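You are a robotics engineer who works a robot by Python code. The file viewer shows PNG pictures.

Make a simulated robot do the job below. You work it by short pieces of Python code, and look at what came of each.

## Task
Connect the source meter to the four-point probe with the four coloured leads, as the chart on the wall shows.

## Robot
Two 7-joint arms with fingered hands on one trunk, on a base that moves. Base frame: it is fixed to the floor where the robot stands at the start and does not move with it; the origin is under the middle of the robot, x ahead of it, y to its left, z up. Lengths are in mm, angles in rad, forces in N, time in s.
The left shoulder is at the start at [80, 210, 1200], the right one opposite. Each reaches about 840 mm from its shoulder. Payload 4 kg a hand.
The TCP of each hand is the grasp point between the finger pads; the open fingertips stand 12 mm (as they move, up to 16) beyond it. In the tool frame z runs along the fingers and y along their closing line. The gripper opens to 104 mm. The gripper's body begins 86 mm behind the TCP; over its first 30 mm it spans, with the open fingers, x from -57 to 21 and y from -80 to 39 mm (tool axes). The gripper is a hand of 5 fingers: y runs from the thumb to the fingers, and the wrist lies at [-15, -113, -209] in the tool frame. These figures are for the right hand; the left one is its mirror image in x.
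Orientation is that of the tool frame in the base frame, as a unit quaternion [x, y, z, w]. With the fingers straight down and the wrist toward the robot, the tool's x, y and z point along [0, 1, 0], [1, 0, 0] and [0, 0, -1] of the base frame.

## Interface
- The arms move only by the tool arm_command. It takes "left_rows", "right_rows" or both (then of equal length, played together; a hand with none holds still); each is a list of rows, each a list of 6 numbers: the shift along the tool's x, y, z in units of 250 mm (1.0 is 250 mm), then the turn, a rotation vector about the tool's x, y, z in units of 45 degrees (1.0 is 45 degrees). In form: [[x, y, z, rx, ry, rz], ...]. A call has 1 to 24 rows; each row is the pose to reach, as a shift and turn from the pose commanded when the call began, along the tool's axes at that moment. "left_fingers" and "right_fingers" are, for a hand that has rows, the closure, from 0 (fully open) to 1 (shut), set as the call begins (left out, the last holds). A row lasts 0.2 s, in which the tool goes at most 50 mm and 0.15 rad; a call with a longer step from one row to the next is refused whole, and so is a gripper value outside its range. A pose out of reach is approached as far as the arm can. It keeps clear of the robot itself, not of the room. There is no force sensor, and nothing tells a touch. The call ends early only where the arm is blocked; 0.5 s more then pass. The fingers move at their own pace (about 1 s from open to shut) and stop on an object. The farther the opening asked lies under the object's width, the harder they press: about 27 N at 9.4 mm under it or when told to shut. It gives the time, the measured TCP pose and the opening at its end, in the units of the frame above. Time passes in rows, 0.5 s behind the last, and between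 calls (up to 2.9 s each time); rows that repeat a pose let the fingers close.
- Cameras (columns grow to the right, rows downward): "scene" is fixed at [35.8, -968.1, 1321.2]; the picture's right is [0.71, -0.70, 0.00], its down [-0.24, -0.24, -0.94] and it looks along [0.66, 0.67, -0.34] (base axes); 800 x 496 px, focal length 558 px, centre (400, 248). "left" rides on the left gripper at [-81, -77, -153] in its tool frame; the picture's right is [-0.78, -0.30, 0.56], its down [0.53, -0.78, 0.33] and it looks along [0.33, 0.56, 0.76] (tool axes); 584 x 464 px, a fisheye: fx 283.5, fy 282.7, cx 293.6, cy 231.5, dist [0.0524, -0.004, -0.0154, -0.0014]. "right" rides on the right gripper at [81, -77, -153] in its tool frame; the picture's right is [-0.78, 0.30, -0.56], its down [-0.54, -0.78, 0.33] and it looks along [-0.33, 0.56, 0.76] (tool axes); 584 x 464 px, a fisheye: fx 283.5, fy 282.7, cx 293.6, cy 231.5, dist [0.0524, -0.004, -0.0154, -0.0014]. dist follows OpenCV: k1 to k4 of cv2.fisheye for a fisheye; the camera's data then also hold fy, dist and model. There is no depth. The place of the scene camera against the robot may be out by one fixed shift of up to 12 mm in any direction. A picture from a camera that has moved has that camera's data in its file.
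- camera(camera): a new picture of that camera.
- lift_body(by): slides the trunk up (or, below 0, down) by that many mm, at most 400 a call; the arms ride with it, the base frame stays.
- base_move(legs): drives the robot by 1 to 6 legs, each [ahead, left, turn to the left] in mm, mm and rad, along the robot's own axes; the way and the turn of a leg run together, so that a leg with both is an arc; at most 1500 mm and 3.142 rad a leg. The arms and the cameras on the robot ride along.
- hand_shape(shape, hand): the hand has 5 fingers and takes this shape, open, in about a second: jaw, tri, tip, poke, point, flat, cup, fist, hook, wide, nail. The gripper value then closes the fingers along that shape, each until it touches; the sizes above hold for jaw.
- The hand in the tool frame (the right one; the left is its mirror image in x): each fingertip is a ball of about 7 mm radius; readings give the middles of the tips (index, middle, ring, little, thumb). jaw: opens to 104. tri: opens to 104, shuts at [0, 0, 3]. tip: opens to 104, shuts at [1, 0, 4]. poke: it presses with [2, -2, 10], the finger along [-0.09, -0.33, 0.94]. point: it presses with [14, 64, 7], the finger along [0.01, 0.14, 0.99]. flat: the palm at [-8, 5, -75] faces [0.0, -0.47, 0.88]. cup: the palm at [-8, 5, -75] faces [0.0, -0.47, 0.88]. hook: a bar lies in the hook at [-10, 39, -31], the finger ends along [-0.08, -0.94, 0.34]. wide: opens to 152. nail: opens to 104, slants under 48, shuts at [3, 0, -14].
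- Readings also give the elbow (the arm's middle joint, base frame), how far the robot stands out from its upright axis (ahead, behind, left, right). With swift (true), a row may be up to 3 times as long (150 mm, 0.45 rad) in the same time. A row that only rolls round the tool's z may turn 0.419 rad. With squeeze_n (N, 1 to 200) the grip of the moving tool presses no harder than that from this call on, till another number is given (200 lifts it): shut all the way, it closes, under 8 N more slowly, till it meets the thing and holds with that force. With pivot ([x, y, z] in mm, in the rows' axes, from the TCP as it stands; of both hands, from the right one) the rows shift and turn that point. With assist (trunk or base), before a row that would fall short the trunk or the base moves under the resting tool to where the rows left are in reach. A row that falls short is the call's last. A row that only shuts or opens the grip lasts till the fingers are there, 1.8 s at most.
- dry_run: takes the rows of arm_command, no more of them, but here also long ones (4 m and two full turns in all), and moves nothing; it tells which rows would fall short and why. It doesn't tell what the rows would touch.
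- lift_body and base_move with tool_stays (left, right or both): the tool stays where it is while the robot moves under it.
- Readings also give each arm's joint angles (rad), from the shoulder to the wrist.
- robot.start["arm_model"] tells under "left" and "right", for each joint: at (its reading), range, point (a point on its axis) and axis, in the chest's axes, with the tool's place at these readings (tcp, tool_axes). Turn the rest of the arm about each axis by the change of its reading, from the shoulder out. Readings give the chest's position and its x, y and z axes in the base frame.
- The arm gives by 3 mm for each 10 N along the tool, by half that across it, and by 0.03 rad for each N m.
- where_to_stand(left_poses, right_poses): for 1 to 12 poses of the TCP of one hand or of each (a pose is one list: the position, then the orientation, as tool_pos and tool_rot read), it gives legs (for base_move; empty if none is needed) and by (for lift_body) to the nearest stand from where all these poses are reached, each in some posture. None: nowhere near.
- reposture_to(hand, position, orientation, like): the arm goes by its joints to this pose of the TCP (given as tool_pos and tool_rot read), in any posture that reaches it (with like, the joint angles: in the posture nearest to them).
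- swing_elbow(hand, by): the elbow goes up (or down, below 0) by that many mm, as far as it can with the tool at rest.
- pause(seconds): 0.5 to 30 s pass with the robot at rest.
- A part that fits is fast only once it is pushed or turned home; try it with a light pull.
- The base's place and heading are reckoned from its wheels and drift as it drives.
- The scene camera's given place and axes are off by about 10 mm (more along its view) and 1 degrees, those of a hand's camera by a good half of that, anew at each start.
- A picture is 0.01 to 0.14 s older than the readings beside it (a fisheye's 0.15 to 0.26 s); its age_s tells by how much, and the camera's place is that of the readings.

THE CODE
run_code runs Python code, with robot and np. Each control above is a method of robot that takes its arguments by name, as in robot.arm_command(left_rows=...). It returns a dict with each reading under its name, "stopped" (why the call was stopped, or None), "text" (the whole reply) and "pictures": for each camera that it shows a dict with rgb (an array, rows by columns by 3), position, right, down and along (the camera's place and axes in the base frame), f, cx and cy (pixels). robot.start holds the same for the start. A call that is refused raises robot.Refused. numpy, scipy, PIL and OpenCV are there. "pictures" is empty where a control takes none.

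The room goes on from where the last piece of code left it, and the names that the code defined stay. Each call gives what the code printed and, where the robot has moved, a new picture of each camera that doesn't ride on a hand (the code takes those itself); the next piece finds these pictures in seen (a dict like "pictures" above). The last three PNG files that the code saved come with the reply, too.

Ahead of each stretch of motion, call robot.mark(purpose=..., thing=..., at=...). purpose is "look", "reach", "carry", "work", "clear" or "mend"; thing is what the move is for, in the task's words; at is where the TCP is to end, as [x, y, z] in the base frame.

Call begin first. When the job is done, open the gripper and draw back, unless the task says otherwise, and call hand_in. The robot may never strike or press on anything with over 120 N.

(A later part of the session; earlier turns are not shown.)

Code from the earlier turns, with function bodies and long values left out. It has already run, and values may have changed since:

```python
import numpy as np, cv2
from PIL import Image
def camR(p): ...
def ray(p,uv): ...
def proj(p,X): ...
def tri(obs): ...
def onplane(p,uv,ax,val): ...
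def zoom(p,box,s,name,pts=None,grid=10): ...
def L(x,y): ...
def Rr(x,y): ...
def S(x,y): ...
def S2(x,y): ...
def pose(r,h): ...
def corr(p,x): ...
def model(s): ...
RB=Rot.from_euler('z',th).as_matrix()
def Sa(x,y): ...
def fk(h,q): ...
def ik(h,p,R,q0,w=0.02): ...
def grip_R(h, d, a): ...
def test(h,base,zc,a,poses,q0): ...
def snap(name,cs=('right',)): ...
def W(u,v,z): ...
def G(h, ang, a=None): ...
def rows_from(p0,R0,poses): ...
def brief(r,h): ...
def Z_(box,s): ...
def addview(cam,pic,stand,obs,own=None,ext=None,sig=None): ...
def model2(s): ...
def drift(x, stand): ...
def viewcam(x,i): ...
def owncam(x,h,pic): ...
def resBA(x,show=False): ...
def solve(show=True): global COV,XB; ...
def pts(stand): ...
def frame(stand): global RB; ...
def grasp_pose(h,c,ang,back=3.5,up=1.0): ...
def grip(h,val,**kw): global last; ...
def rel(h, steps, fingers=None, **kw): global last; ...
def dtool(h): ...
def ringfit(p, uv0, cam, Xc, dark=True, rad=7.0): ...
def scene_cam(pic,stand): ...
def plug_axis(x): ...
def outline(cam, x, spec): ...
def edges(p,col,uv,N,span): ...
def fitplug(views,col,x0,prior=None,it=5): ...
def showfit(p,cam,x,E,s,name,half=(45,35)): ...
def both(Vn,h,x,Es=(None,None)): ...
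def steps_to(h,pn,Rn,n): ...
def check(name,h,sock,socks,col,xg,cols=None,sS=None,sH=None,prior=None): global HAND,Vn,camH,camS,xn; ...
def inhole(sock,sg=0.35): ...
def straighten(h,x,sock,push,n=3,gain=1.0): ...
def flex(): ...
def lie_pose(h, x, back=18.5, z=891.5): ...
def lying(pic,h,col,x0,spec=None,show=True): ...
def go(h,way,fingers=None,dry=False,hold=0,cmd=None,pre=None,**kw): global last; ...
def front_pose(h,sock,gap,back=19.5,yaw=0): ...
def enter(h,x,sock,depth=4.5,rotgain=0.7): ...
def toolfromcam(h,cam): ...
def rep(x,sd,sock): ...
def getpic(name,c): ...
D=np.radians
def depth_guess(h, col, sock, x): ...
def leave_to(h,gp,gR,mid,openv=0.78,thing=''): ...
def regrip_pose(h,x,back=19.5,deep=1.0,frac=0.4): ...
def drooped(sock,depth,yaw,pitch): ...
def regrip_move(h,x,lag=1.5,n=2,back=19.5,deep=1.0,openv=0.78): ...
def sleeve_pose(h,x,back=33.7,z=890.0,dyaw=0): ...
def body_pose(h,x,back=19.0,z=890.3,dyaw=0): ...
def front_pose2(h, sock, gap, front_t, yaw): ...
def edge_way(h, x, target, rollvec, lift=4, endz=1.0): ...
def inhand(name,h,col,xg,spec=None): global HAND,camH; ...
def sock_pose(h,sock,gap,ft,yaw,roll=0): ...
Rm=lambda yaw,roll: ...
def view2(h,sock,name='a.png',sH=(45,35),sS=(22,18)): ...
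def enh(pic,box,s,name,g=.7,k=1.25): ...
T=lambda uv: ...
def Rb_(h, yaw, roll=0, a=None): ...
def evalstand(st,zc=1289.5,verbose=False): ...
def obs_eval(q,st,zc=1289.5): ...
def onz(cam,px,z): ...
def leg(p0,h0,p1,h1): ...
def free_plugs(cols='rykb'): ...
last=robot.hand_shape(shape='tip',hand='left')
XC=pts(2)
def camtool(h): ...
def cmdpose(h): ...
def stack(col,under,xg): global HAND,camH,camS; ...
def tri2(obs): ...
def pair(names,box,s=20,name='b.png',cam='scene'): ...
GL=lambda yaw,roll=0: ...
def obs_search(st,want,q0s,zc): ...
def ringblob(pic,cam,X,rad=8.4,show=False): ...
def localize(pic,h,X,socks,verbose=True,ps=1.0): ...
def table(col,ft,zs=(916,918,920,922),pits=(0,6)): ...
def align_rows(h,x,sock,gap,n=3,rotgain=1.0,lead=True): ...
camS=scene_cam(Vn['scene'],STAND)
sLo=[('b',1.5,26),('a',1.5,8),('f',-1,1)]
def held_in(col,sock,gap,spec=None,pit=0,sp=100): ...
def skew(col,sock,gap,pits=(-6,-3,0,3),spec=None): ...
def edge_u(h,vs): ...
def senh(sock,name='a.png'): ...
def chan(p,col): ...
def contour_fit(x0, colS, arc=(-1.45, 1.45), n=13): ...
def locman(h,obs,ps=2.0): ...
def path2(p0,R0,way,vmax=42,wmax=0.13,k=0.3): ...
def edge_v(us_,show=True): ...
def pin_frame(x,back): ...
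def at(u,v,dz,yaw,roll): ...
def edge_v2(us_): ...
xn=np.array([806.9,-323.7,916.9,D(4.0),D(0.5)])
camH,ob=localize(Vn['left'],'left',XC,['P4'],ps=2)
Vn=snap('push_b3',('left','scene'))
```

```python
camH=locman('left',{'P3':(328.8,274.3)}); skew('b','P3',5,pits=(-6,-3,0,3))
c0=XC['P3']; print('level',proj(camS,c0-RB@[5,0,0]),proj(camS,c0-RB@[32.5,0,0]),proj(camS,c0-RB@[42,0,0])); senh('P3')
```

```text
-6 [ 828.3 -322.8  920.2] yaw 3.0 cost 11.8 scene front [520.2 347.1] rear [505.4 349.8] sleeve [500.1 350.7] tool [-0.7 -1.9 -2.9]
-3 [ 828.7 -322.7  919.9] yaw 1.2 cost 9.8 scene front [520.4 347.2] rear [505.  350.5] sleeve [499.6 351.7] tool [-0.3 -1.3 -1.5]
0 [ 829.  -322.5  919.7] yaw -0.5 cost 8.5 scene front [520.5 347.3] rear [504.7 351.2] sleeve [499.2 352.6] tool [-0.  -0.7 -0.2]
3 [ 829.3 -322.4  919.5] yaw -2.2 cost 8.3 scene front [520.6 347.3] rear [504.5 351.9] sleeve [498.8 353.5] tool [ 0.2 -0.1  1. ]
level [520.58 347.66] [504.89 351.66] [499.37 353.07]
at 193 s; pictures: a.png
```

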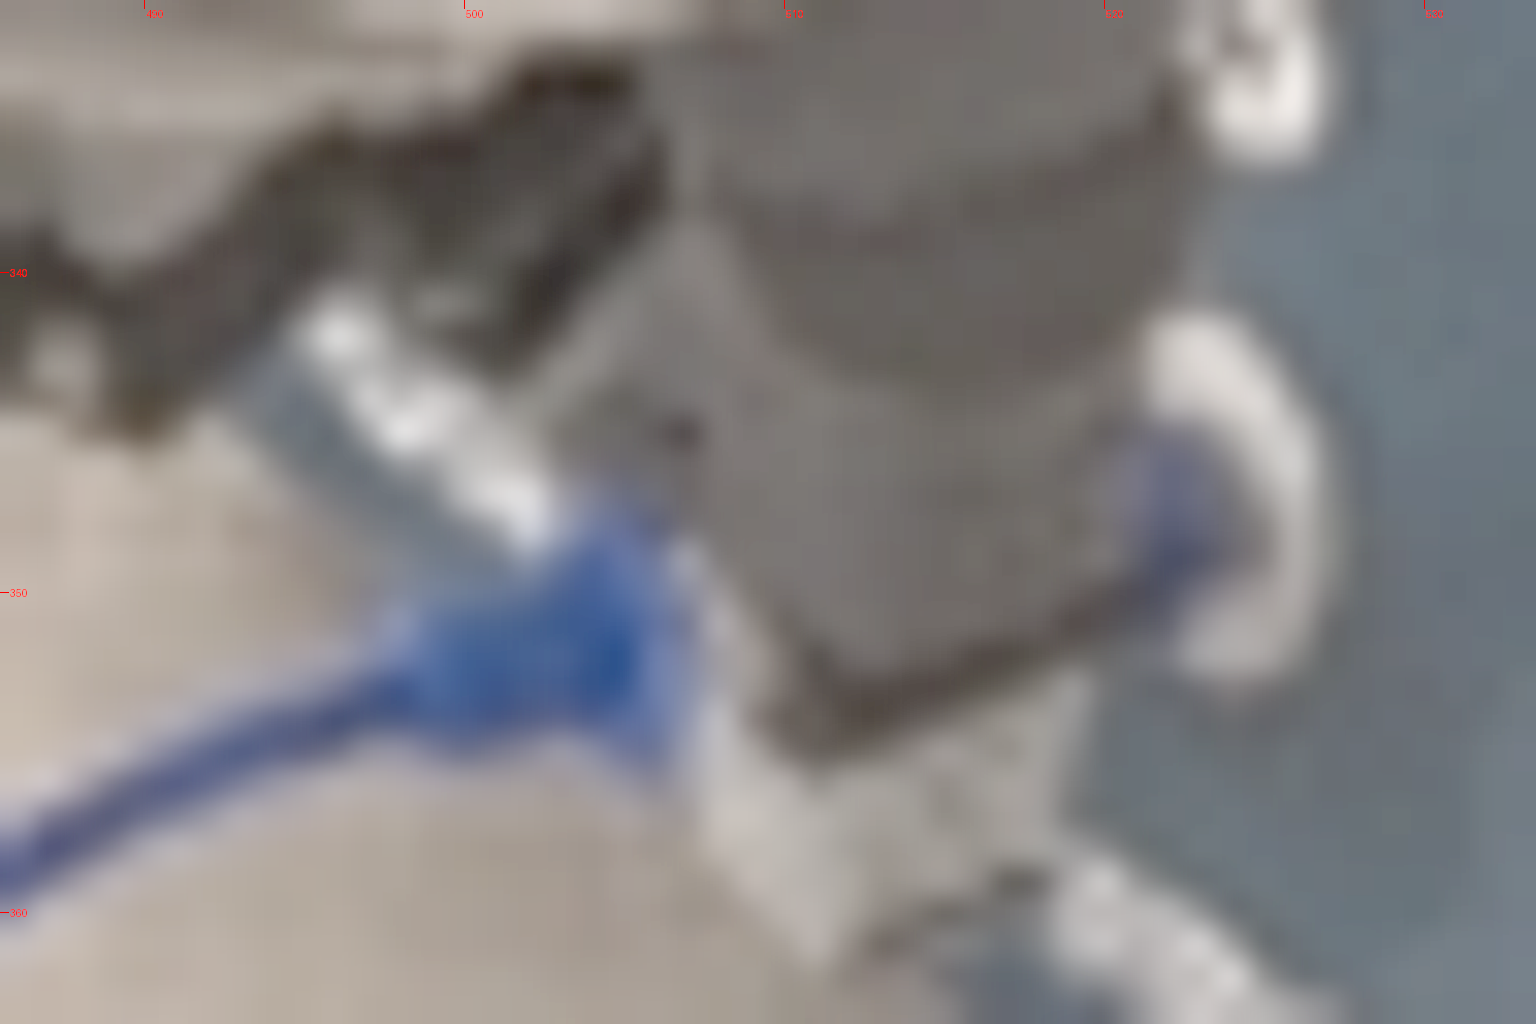

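```python
rel('left',[(2,0,-0.2),(4,-0.1,-0.4,0,0,D(.3)),(6,-0.2,-0.5,0,0,D(.6))]); flex()
Vn=snap('push_b4',('left','scene'))
pair(['push_b3','push_b4'],(265,240,360,315),9,'a.png','left'); pair(['push_b3','push_b4'],(488,334,530,364),21,'b.png')
```

```text
t 194.0 stopped None | tcp(bench) [ 812.68 -321.26  918.7 ] open 4.5 q [-0.33, 0.86, 0.763, 0.827, -1.356, -1.241, 1.972] elbow [ 415.39 -450.2  1084.5 ] chest z 1290.4
  tips [-1.4, 10.5, 4.3] [9.0, -9.8, 0.3]
  moved [ 3.99 -0.17 -1.3 ]
  chest [-69.7, -512.1, 1290.4] [  -2.6   -0.6 1000. ]
at 194 s; pictures: scene, a.png, b.png
```

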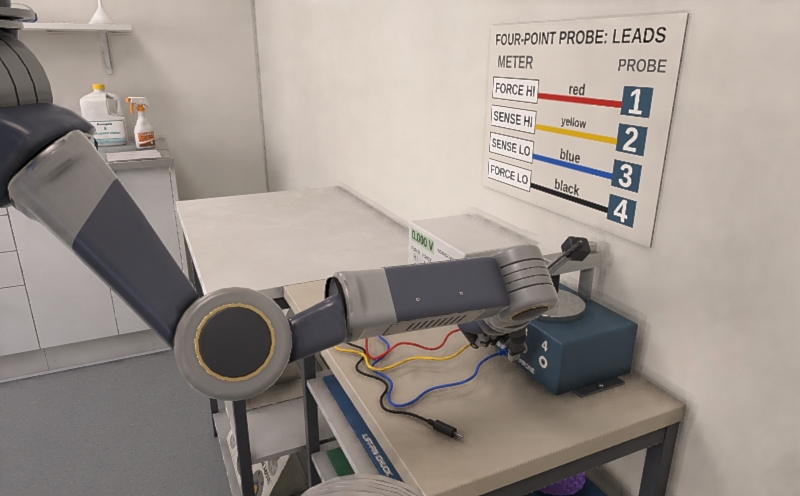

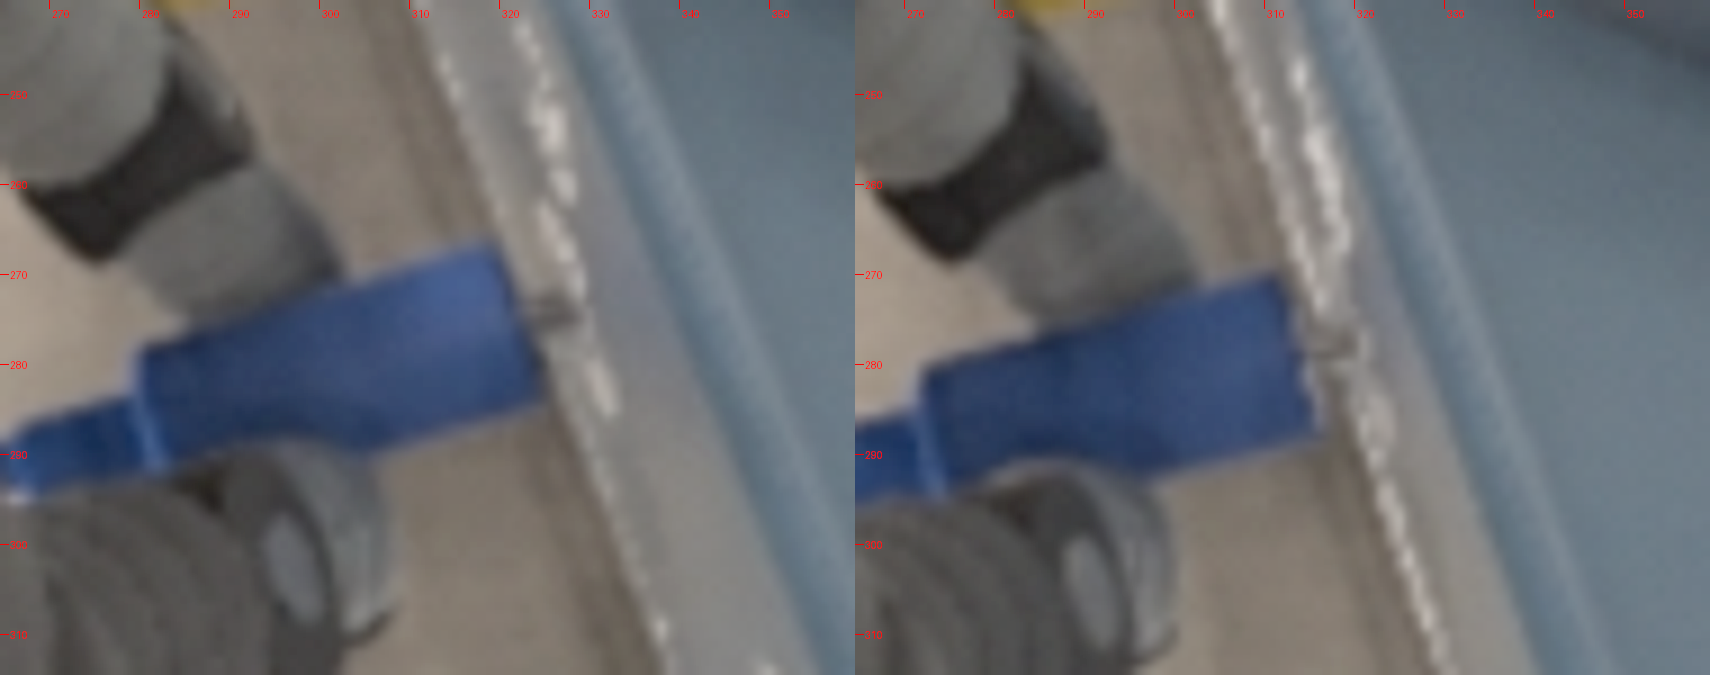

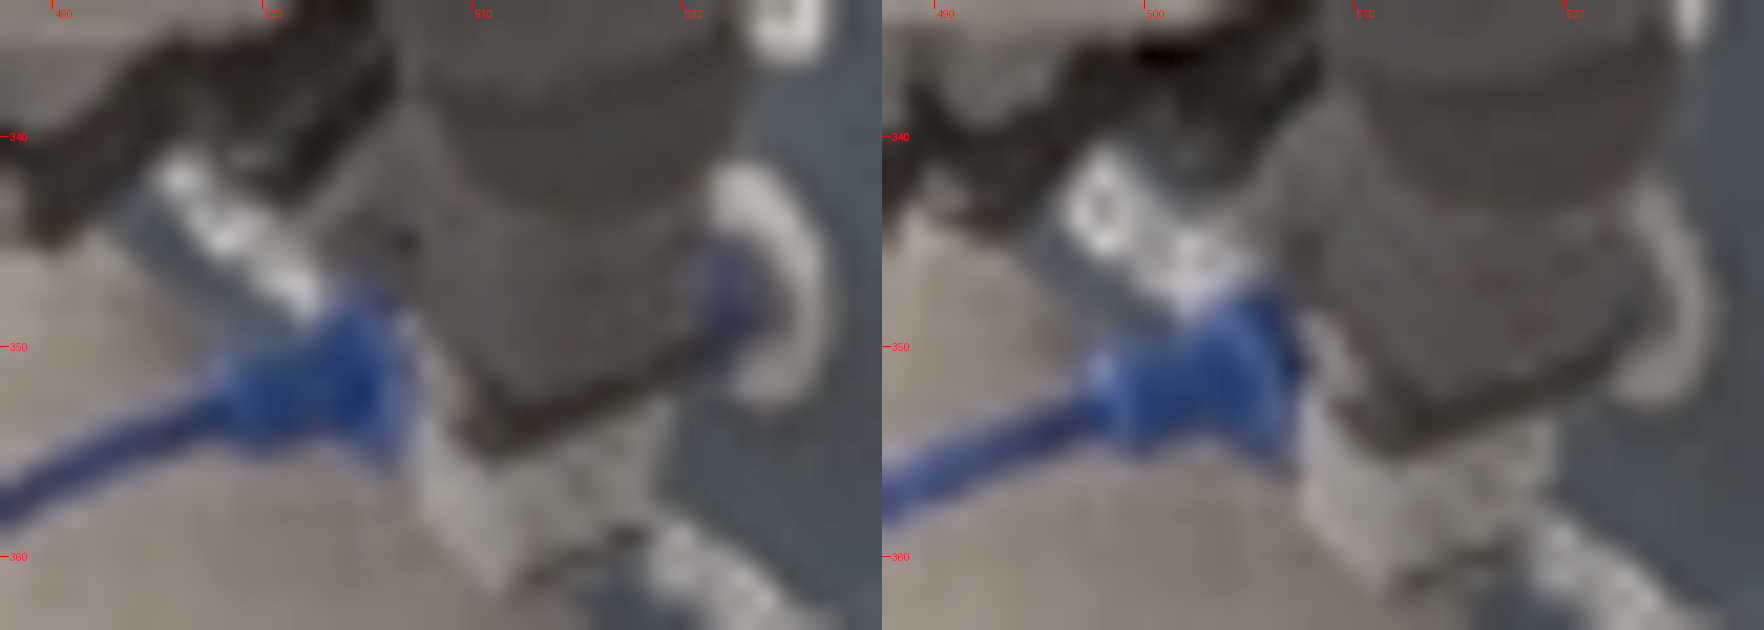

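```python
rel('left',[(-0.5,-0.8,-0.5),(-1,-1.6,-1.0),(-1,-2.3,-0.4),(-1,-1.6,-1.8),(-1,-1.3,-0.9)]); flex()
Vn=snap('push_b5',('left','scene'))
pair(['push_b4','push_b5'],(260,240,355,315),9,'a.png','left'); pair(['push_b4','push_b5'],(488,334,530,364),21,'b.png')
```

```text
t 195.3 stopped None | tcp(bench) [ 812.84 -321.42  918.6 ] open 4.2 q [-0.33, 0.862, 0.763, 0.824, -1.358, -1.244, 1.979] elbow [ 414.34 -449.62 1087.5 ] chest z 1290.6
  tips [-1.4, 10.5, 4.3] [9.0, -9.8, 0.3]
  moved [ 0.16 -0.15 -0.1 ]
  chest [-69.3, -512.2, 1290.6] [  -2.2   -0.4 1000. ]
at 195 s; pictures: scene, a.png, b.png
```

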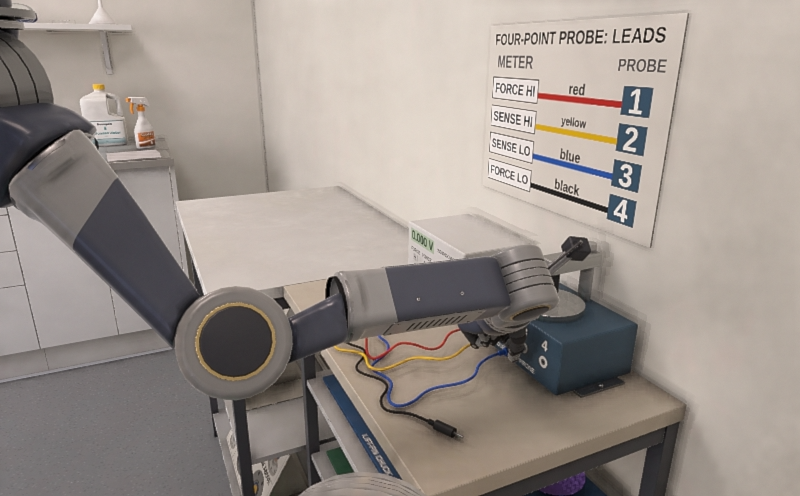

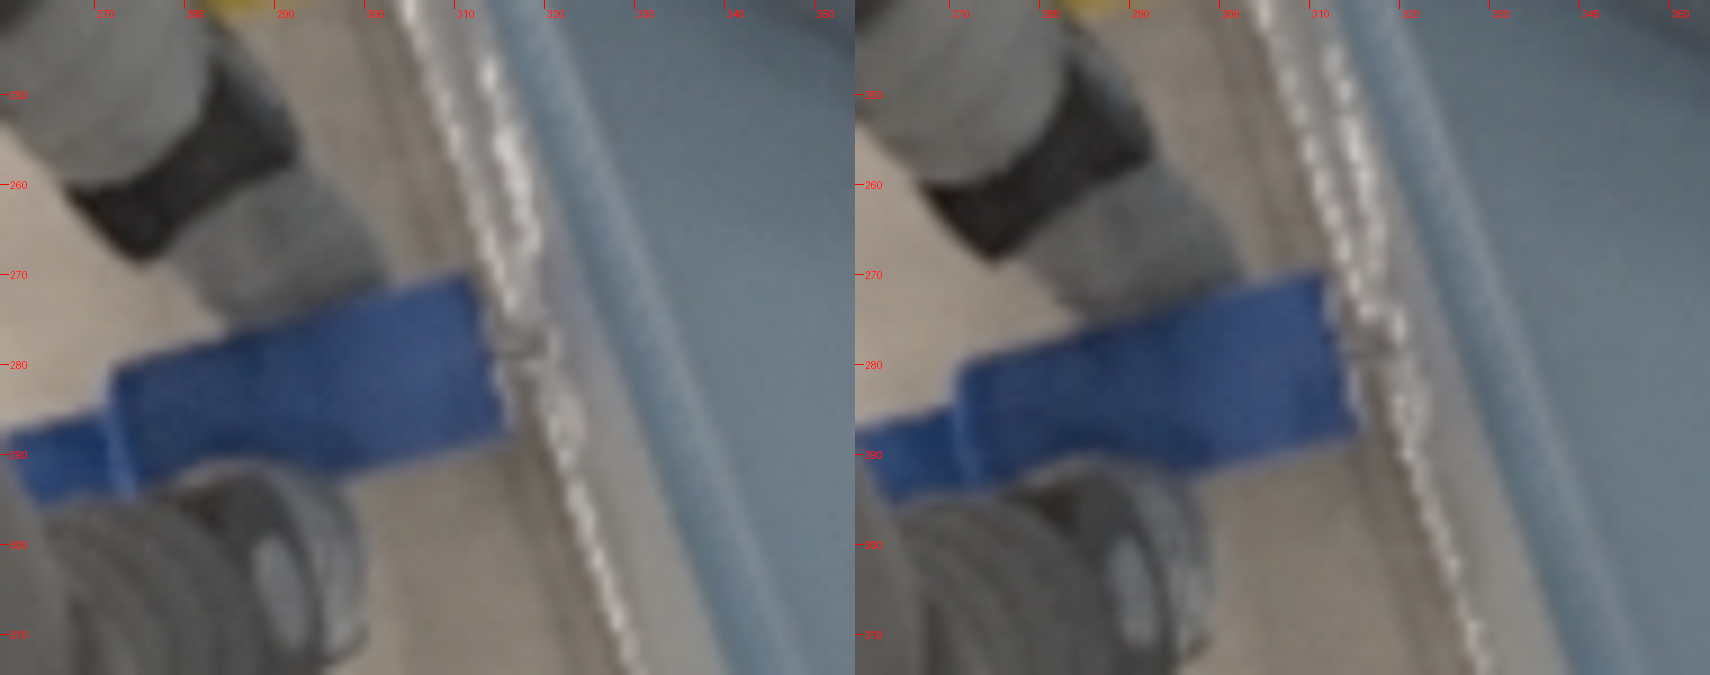

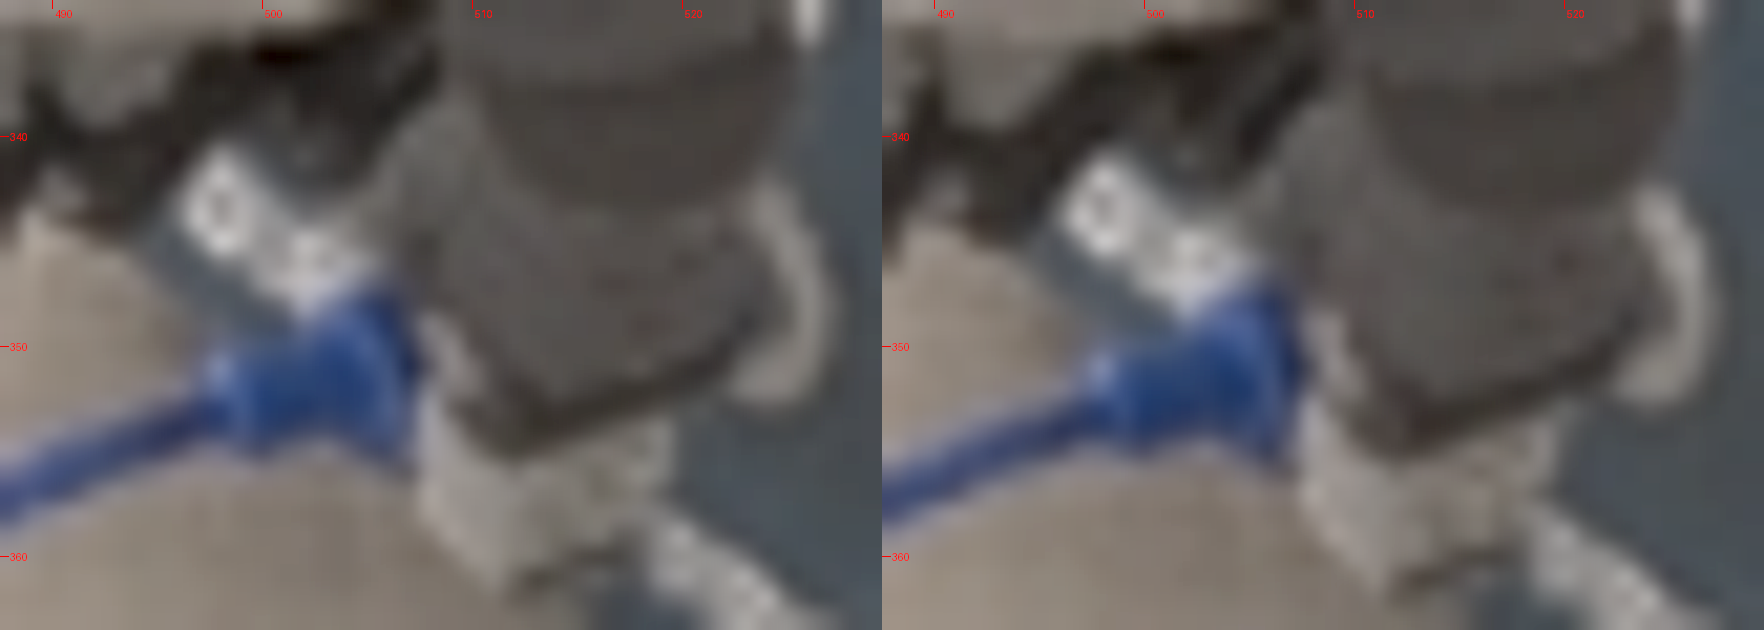

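```python
robot.mark(purpose='mend',thing='blue lead at probe socket 3 (fresh grip)',at=list(pose(last,'left')[0]+RB@[-10,1,0]))
rel('left',[(-7,0.8,0.4),(-14,1.8,0.9,0,0,D(2)),(-17.7,2.3,1.1,0,0,D(3))],fingers=0.76); flex()
Vn=snap('re_b2',('left','scene'))
camH,ob=localize(Vn['left'],'left',XC,['P4'],ps=2); print(proj(camH,XC['P3'])); skew('b','P3',4.6,pits=(-3,0,3),spec=sLo); print(toolfromcam('left',camH)[0]@RB)
pair(['in_b2','re_b2'],(265,240,360,320),9,'b.png','left'); senh('P3')
```

```text
t 196.3 stopped None | tcp(bench) [ 804.43 -320.18  918.1 ] open 25.0 q [-0.365, 0.834, 0.768, 0.878, -1.354, -1.281, 2.007] elbow [ 403.94 -451.75 1081.5 ] chest z 1290.3
  tips [0.0, 18.6, 4.1] [3.8, -20.2, 1.4]
  moved [-8.41  1.24 -0.5 ]
  chest [-64.3, -514.3, 1290.3] [   1.5   -1.5 1000. ]
  area 37.36111111111111 77.76113781318418 shift [-4.72  5.12]
cam shift [3.29 1.92 0.77] [ 0.03  0.02 -0.02] res px [ 0.02 -0.03]
[334.02 282.02]
-3 [ 828.4 -318.2  920. ] yaw 2.2 cost 49.0 scene front [518.4 345.9] rear [503.3 349.3] sleeve [497.9 350.5] tool [-0.5 -0.8  2.1]
0 [ 828.7 -318.1  919.7] yaw 0.5 cost 49.2 scene front [518.5 345.9] rear [503. 350.] sleeve [497.5 351.4] tool [-0.2 -0.2  3.4]
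3 [ 829.  -318.   919.5] yaw -1.2 cost 50.0 scene front [518.6 346. ] rear [502.7 350.6] sleeve [497.1 352.3] tool [0.  0.3 4.8]
[ 807.93 -318.44  922.7 ]
at 196 s; pictures: scene, b.png, a.png
```

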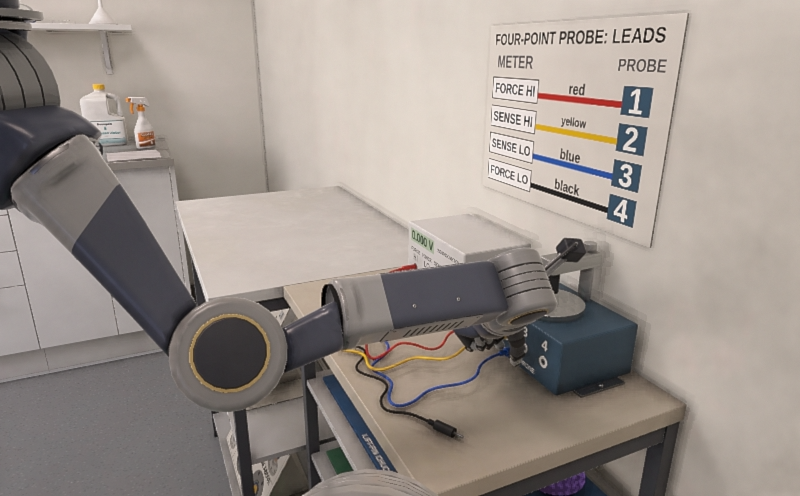

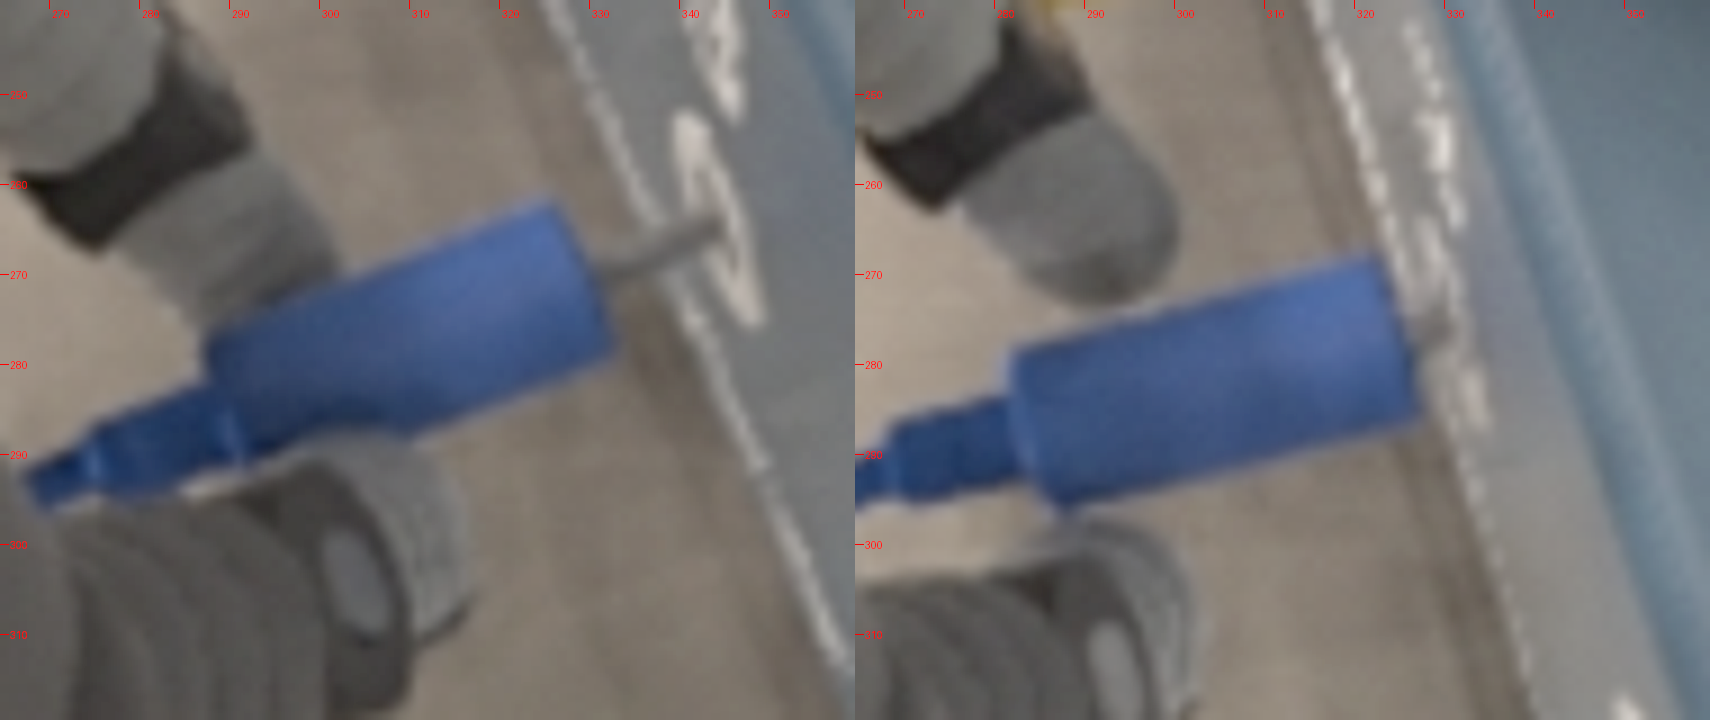

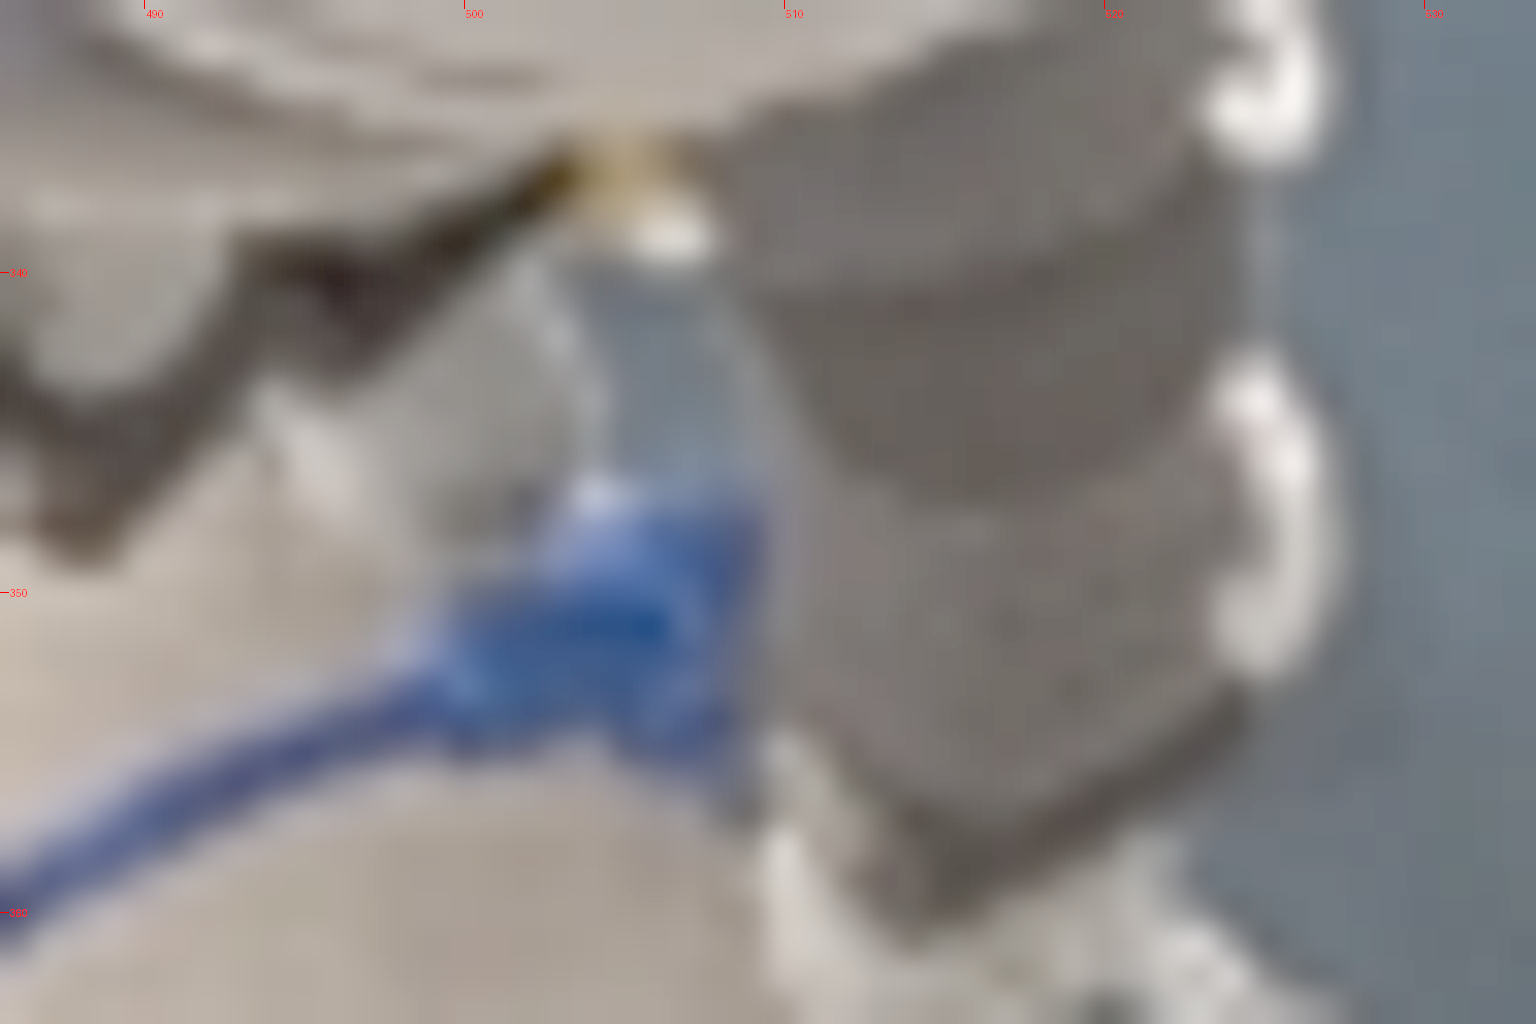

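```python
snap('ctx0',('left','scene'))
```

```text
at 196 s; pictures: none, as the robot has not moved
```

```python
Vn=snap('ctx0',('left','scene'))
view2('left','P3','a.png',sH=(70,55),sS=(30,25))
Image.fromarray(Vn['left']['rgb']).resize((1168,928),Image.LANCZOS).save('b.png')
Image.fromarray(Vn['scene']['rgb']).resize((1600,992),Image.LANCZOS).save('c.png')
print(last['text'])
```

```text
t: 196.3
left_tool_pos: [649.6, -572.4, 918.1]
left_tool_rot: [0.123, 0.962, 0.004, 0.243]
left_opening: 25.0
left_shape: tip
left_fingertips: [[0.0, 18.6, 4.1], [8.1, -2.6, -57.0], [24.8, -4.1, -61.7], [35.9, -7.9, -67.5], [3.8, -20.2, 1.4]]
left_joint angles: [-0.365, 0.834, 0.768, 0.878, -1.354, -1.281, 2.007]
left_elbow: [228.2, -561.4, 1081.5]
right_tool_pos: [134.5, -1047.9, 1014.5]
right_tool_rot: [0.929, -0.28, 0.233, 0.072]
right_opening: 21.9
right_shape: tip
right_fingertips: [[0.6, 19.5, 3.4], [-7.8, -4.2, -48.0], [-25.8, -7.3, -55.5], [-36.5, -8.8, -62.1], [0.0, -19.4, 3.0]]
right_joint angles: [0.949, 0.382, -1.072, 2.014, -0.393, -1.826, 1.712]
right_elbow: [-130.7, -835.5, 1013.4]
left joints allow a turn about the tool's z of: [4.887, -1.222]
trunk travel left (down, up): [-665.0, 175.0]
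robot x, y, heading: [-60.7, -516.3, -0.586]
stands out: [646.0, 270.0, 386.0, 378.0]
chest position: [-64.3, -514.3, 1290.3]
chest axes: [[0.8324, -0.5542, -0.0021], [0.5542, 0.8324, 0.0004], [0.0015, -0.0015, 1.0]]
at 196 s; pictures: b.png, c.png
```

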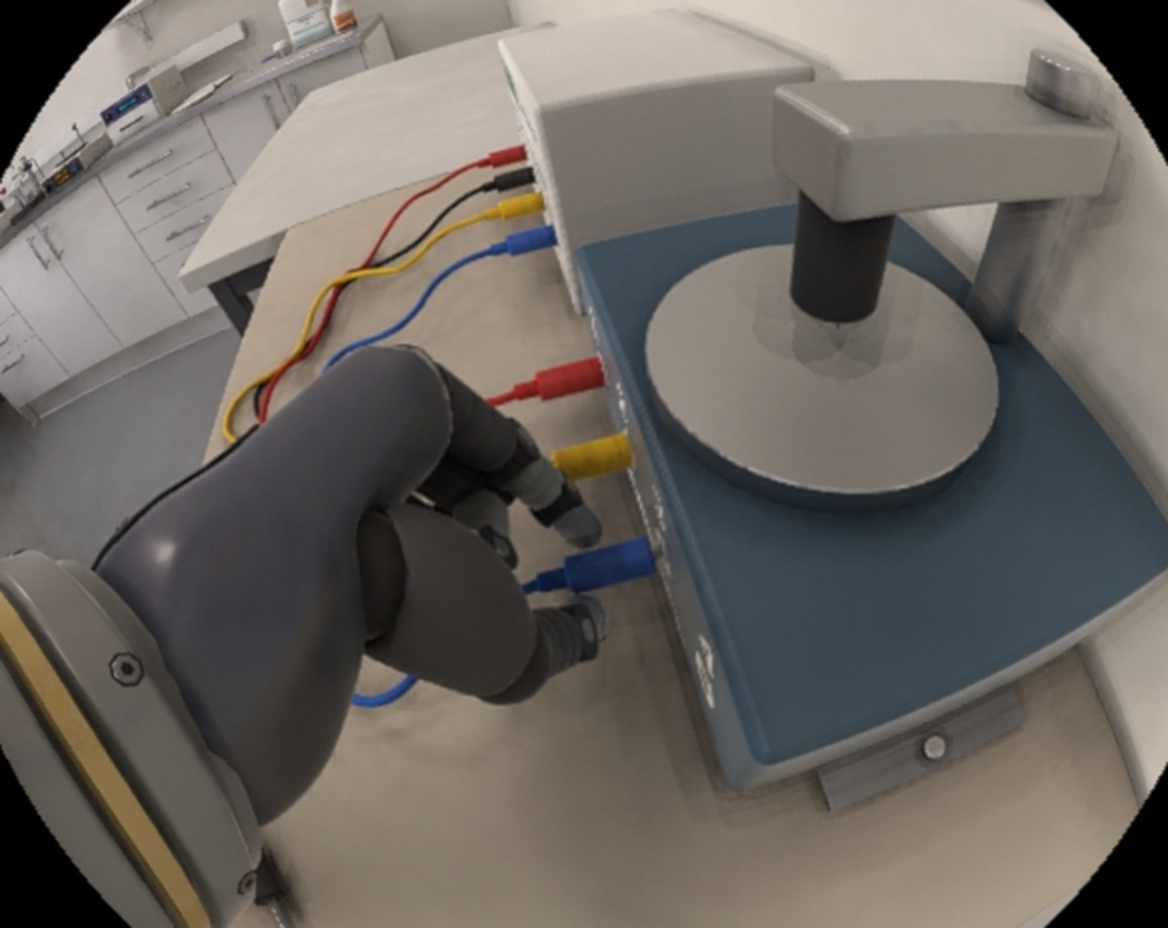

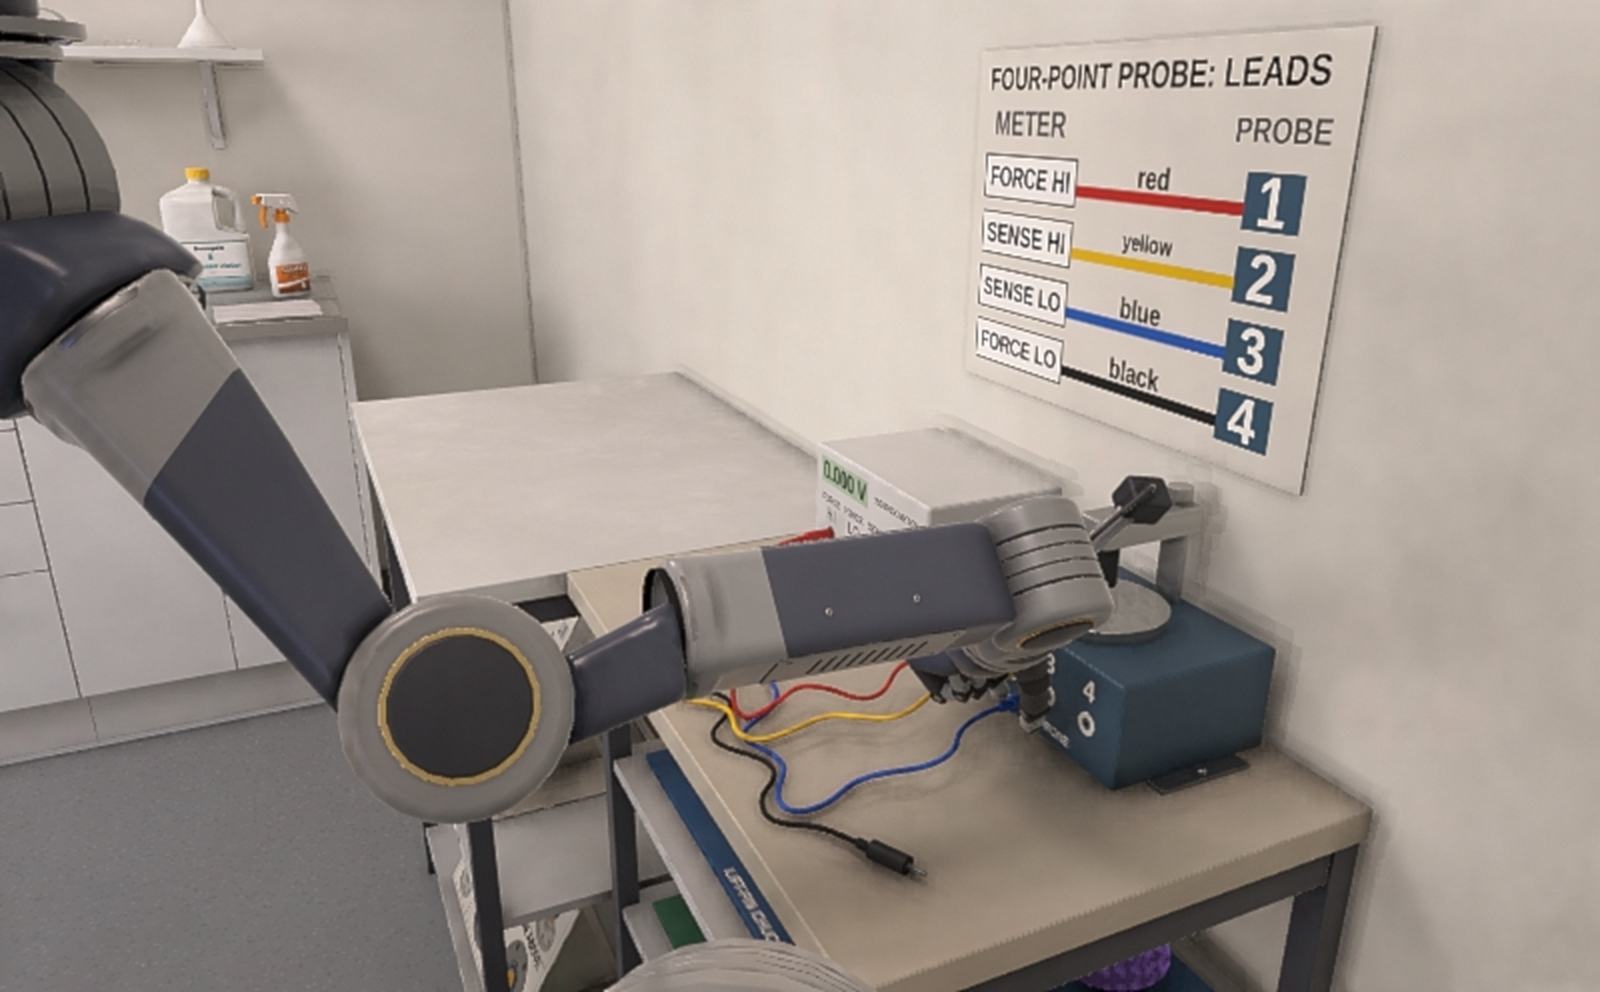

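View /tmp/a.png

```text
The path /tmp/a.png does not exist. Please provide a valid path.
```

```python
import os; print(os.getcwd())
camH=locman('left',{'P3':(331,275.5)})
skew('b','P3',4.3)
enh(Vn['left'],(250,235,350,335),12,'a.png')
senh('P3','b.png')
pt,Rt=toolfromcam('left',camH); print(pt@RB, pose(last,'left')[0]@RB)
print((RB.T@Rt).round(3))
```

```text
/workdir/runs/start0
-6 [ 828.6 -323.5  920.2] yaw 3.9 cost 2.8 scene front [520.7 347.3] rear [506.  350.1] sleeve [500.8 351.1] tool [-1.4 -2.1 -0.7]
-3 [ 829.  -323.4  919.9] yaw 2.1 cost 2.2 scene front [520.8 347.4] rear [505.7 350.8] sleeve [500.3 352. ] tool [-1.  -1.5  0.6]
0 [ 829.3 -323.2  919.7] yaw 0.5 cost 2.8 scene front [520.9 347.5] rear [505.4 351.5] sleeve [499.9 353. ] tool [-0.8 -0.9  1.9]
3 [ 829.6 -323.1  919.5] yaw -1.2 cost 3.5 scene front [521.1 347.5] rear [505.1 352.2] sleeve [499.5 353.8] tool [-0.6 -0.4  3.2]
[ 808.65 -322.75  921.07] [ 804.43 -320.18  918.1 ]
[[-0.88 -0.11  0.46]
 [-0.06  0.99  0.11]
 [-0.47  0.07 -0.88]]
at 196 s; pictures: a.png, b.png
```

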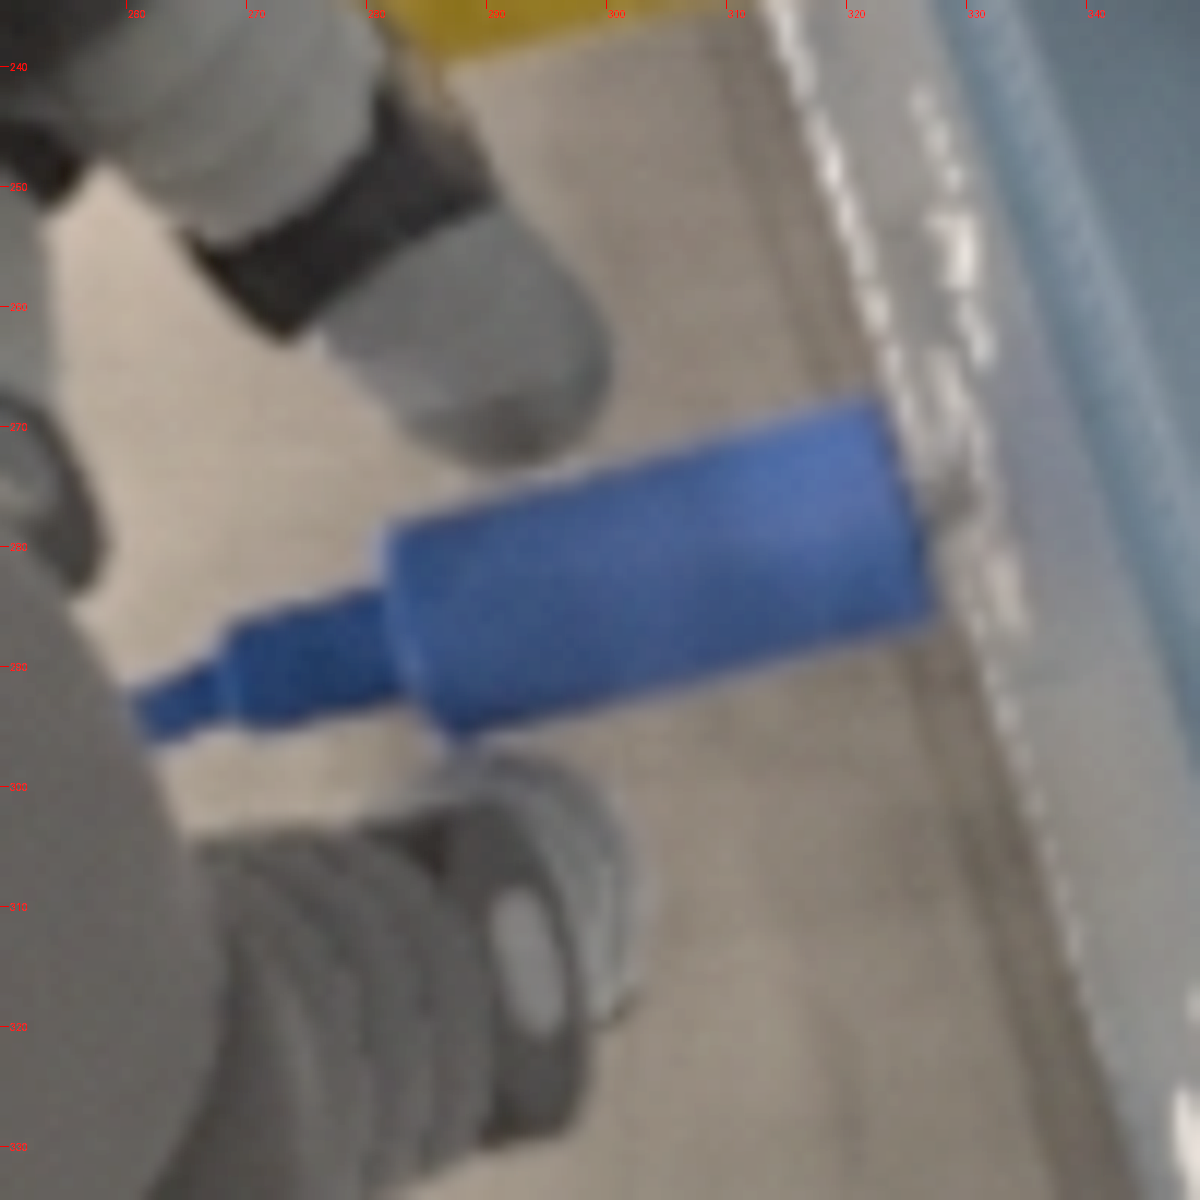

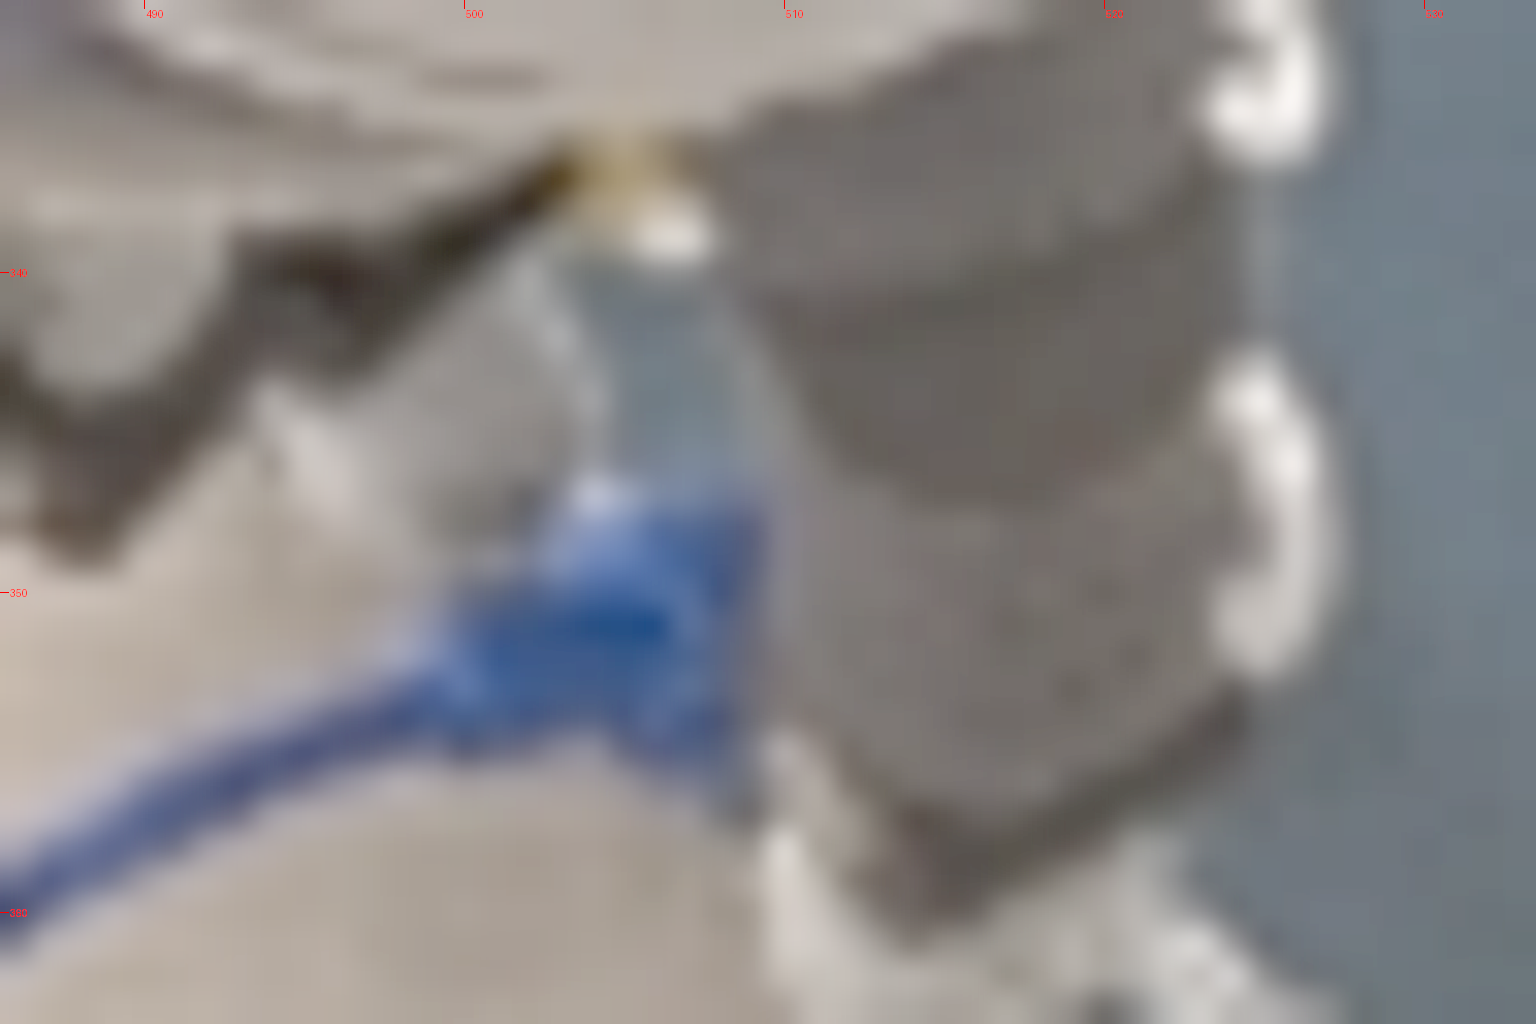

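```python
robot.mark(purpose='mend',thing='blue plug at probe socket 3',at=list(map(float,pose(last,'left')[0])))
grip('left',1.0,squeeze_n=20); flex()
Vn=snap('re_b3',('left','scene'))
enh(Vn['left'],(250,235,350,335),12,'a.png')
senh('P3','b.png')
```

```text
t 197.6 stopped None | tcp(bench) [ 804.87 -320.23  917.6 ] open 10.0 q [-0.363, 0.836, 0.768, 0.876, -1.354, -1.281, 2.007] elbow [ 403.94 -451.75 1081.5 ] chest z 1290.3
  tips [-1.0, 8.5, 3.7] [-0.6, -12.4, 2.7]
  chest [-64.0, -514.7, 1290.3] [   1.9   -1.9 1000. ]
at 198 s; pictures: scene, a.png, b.png
```

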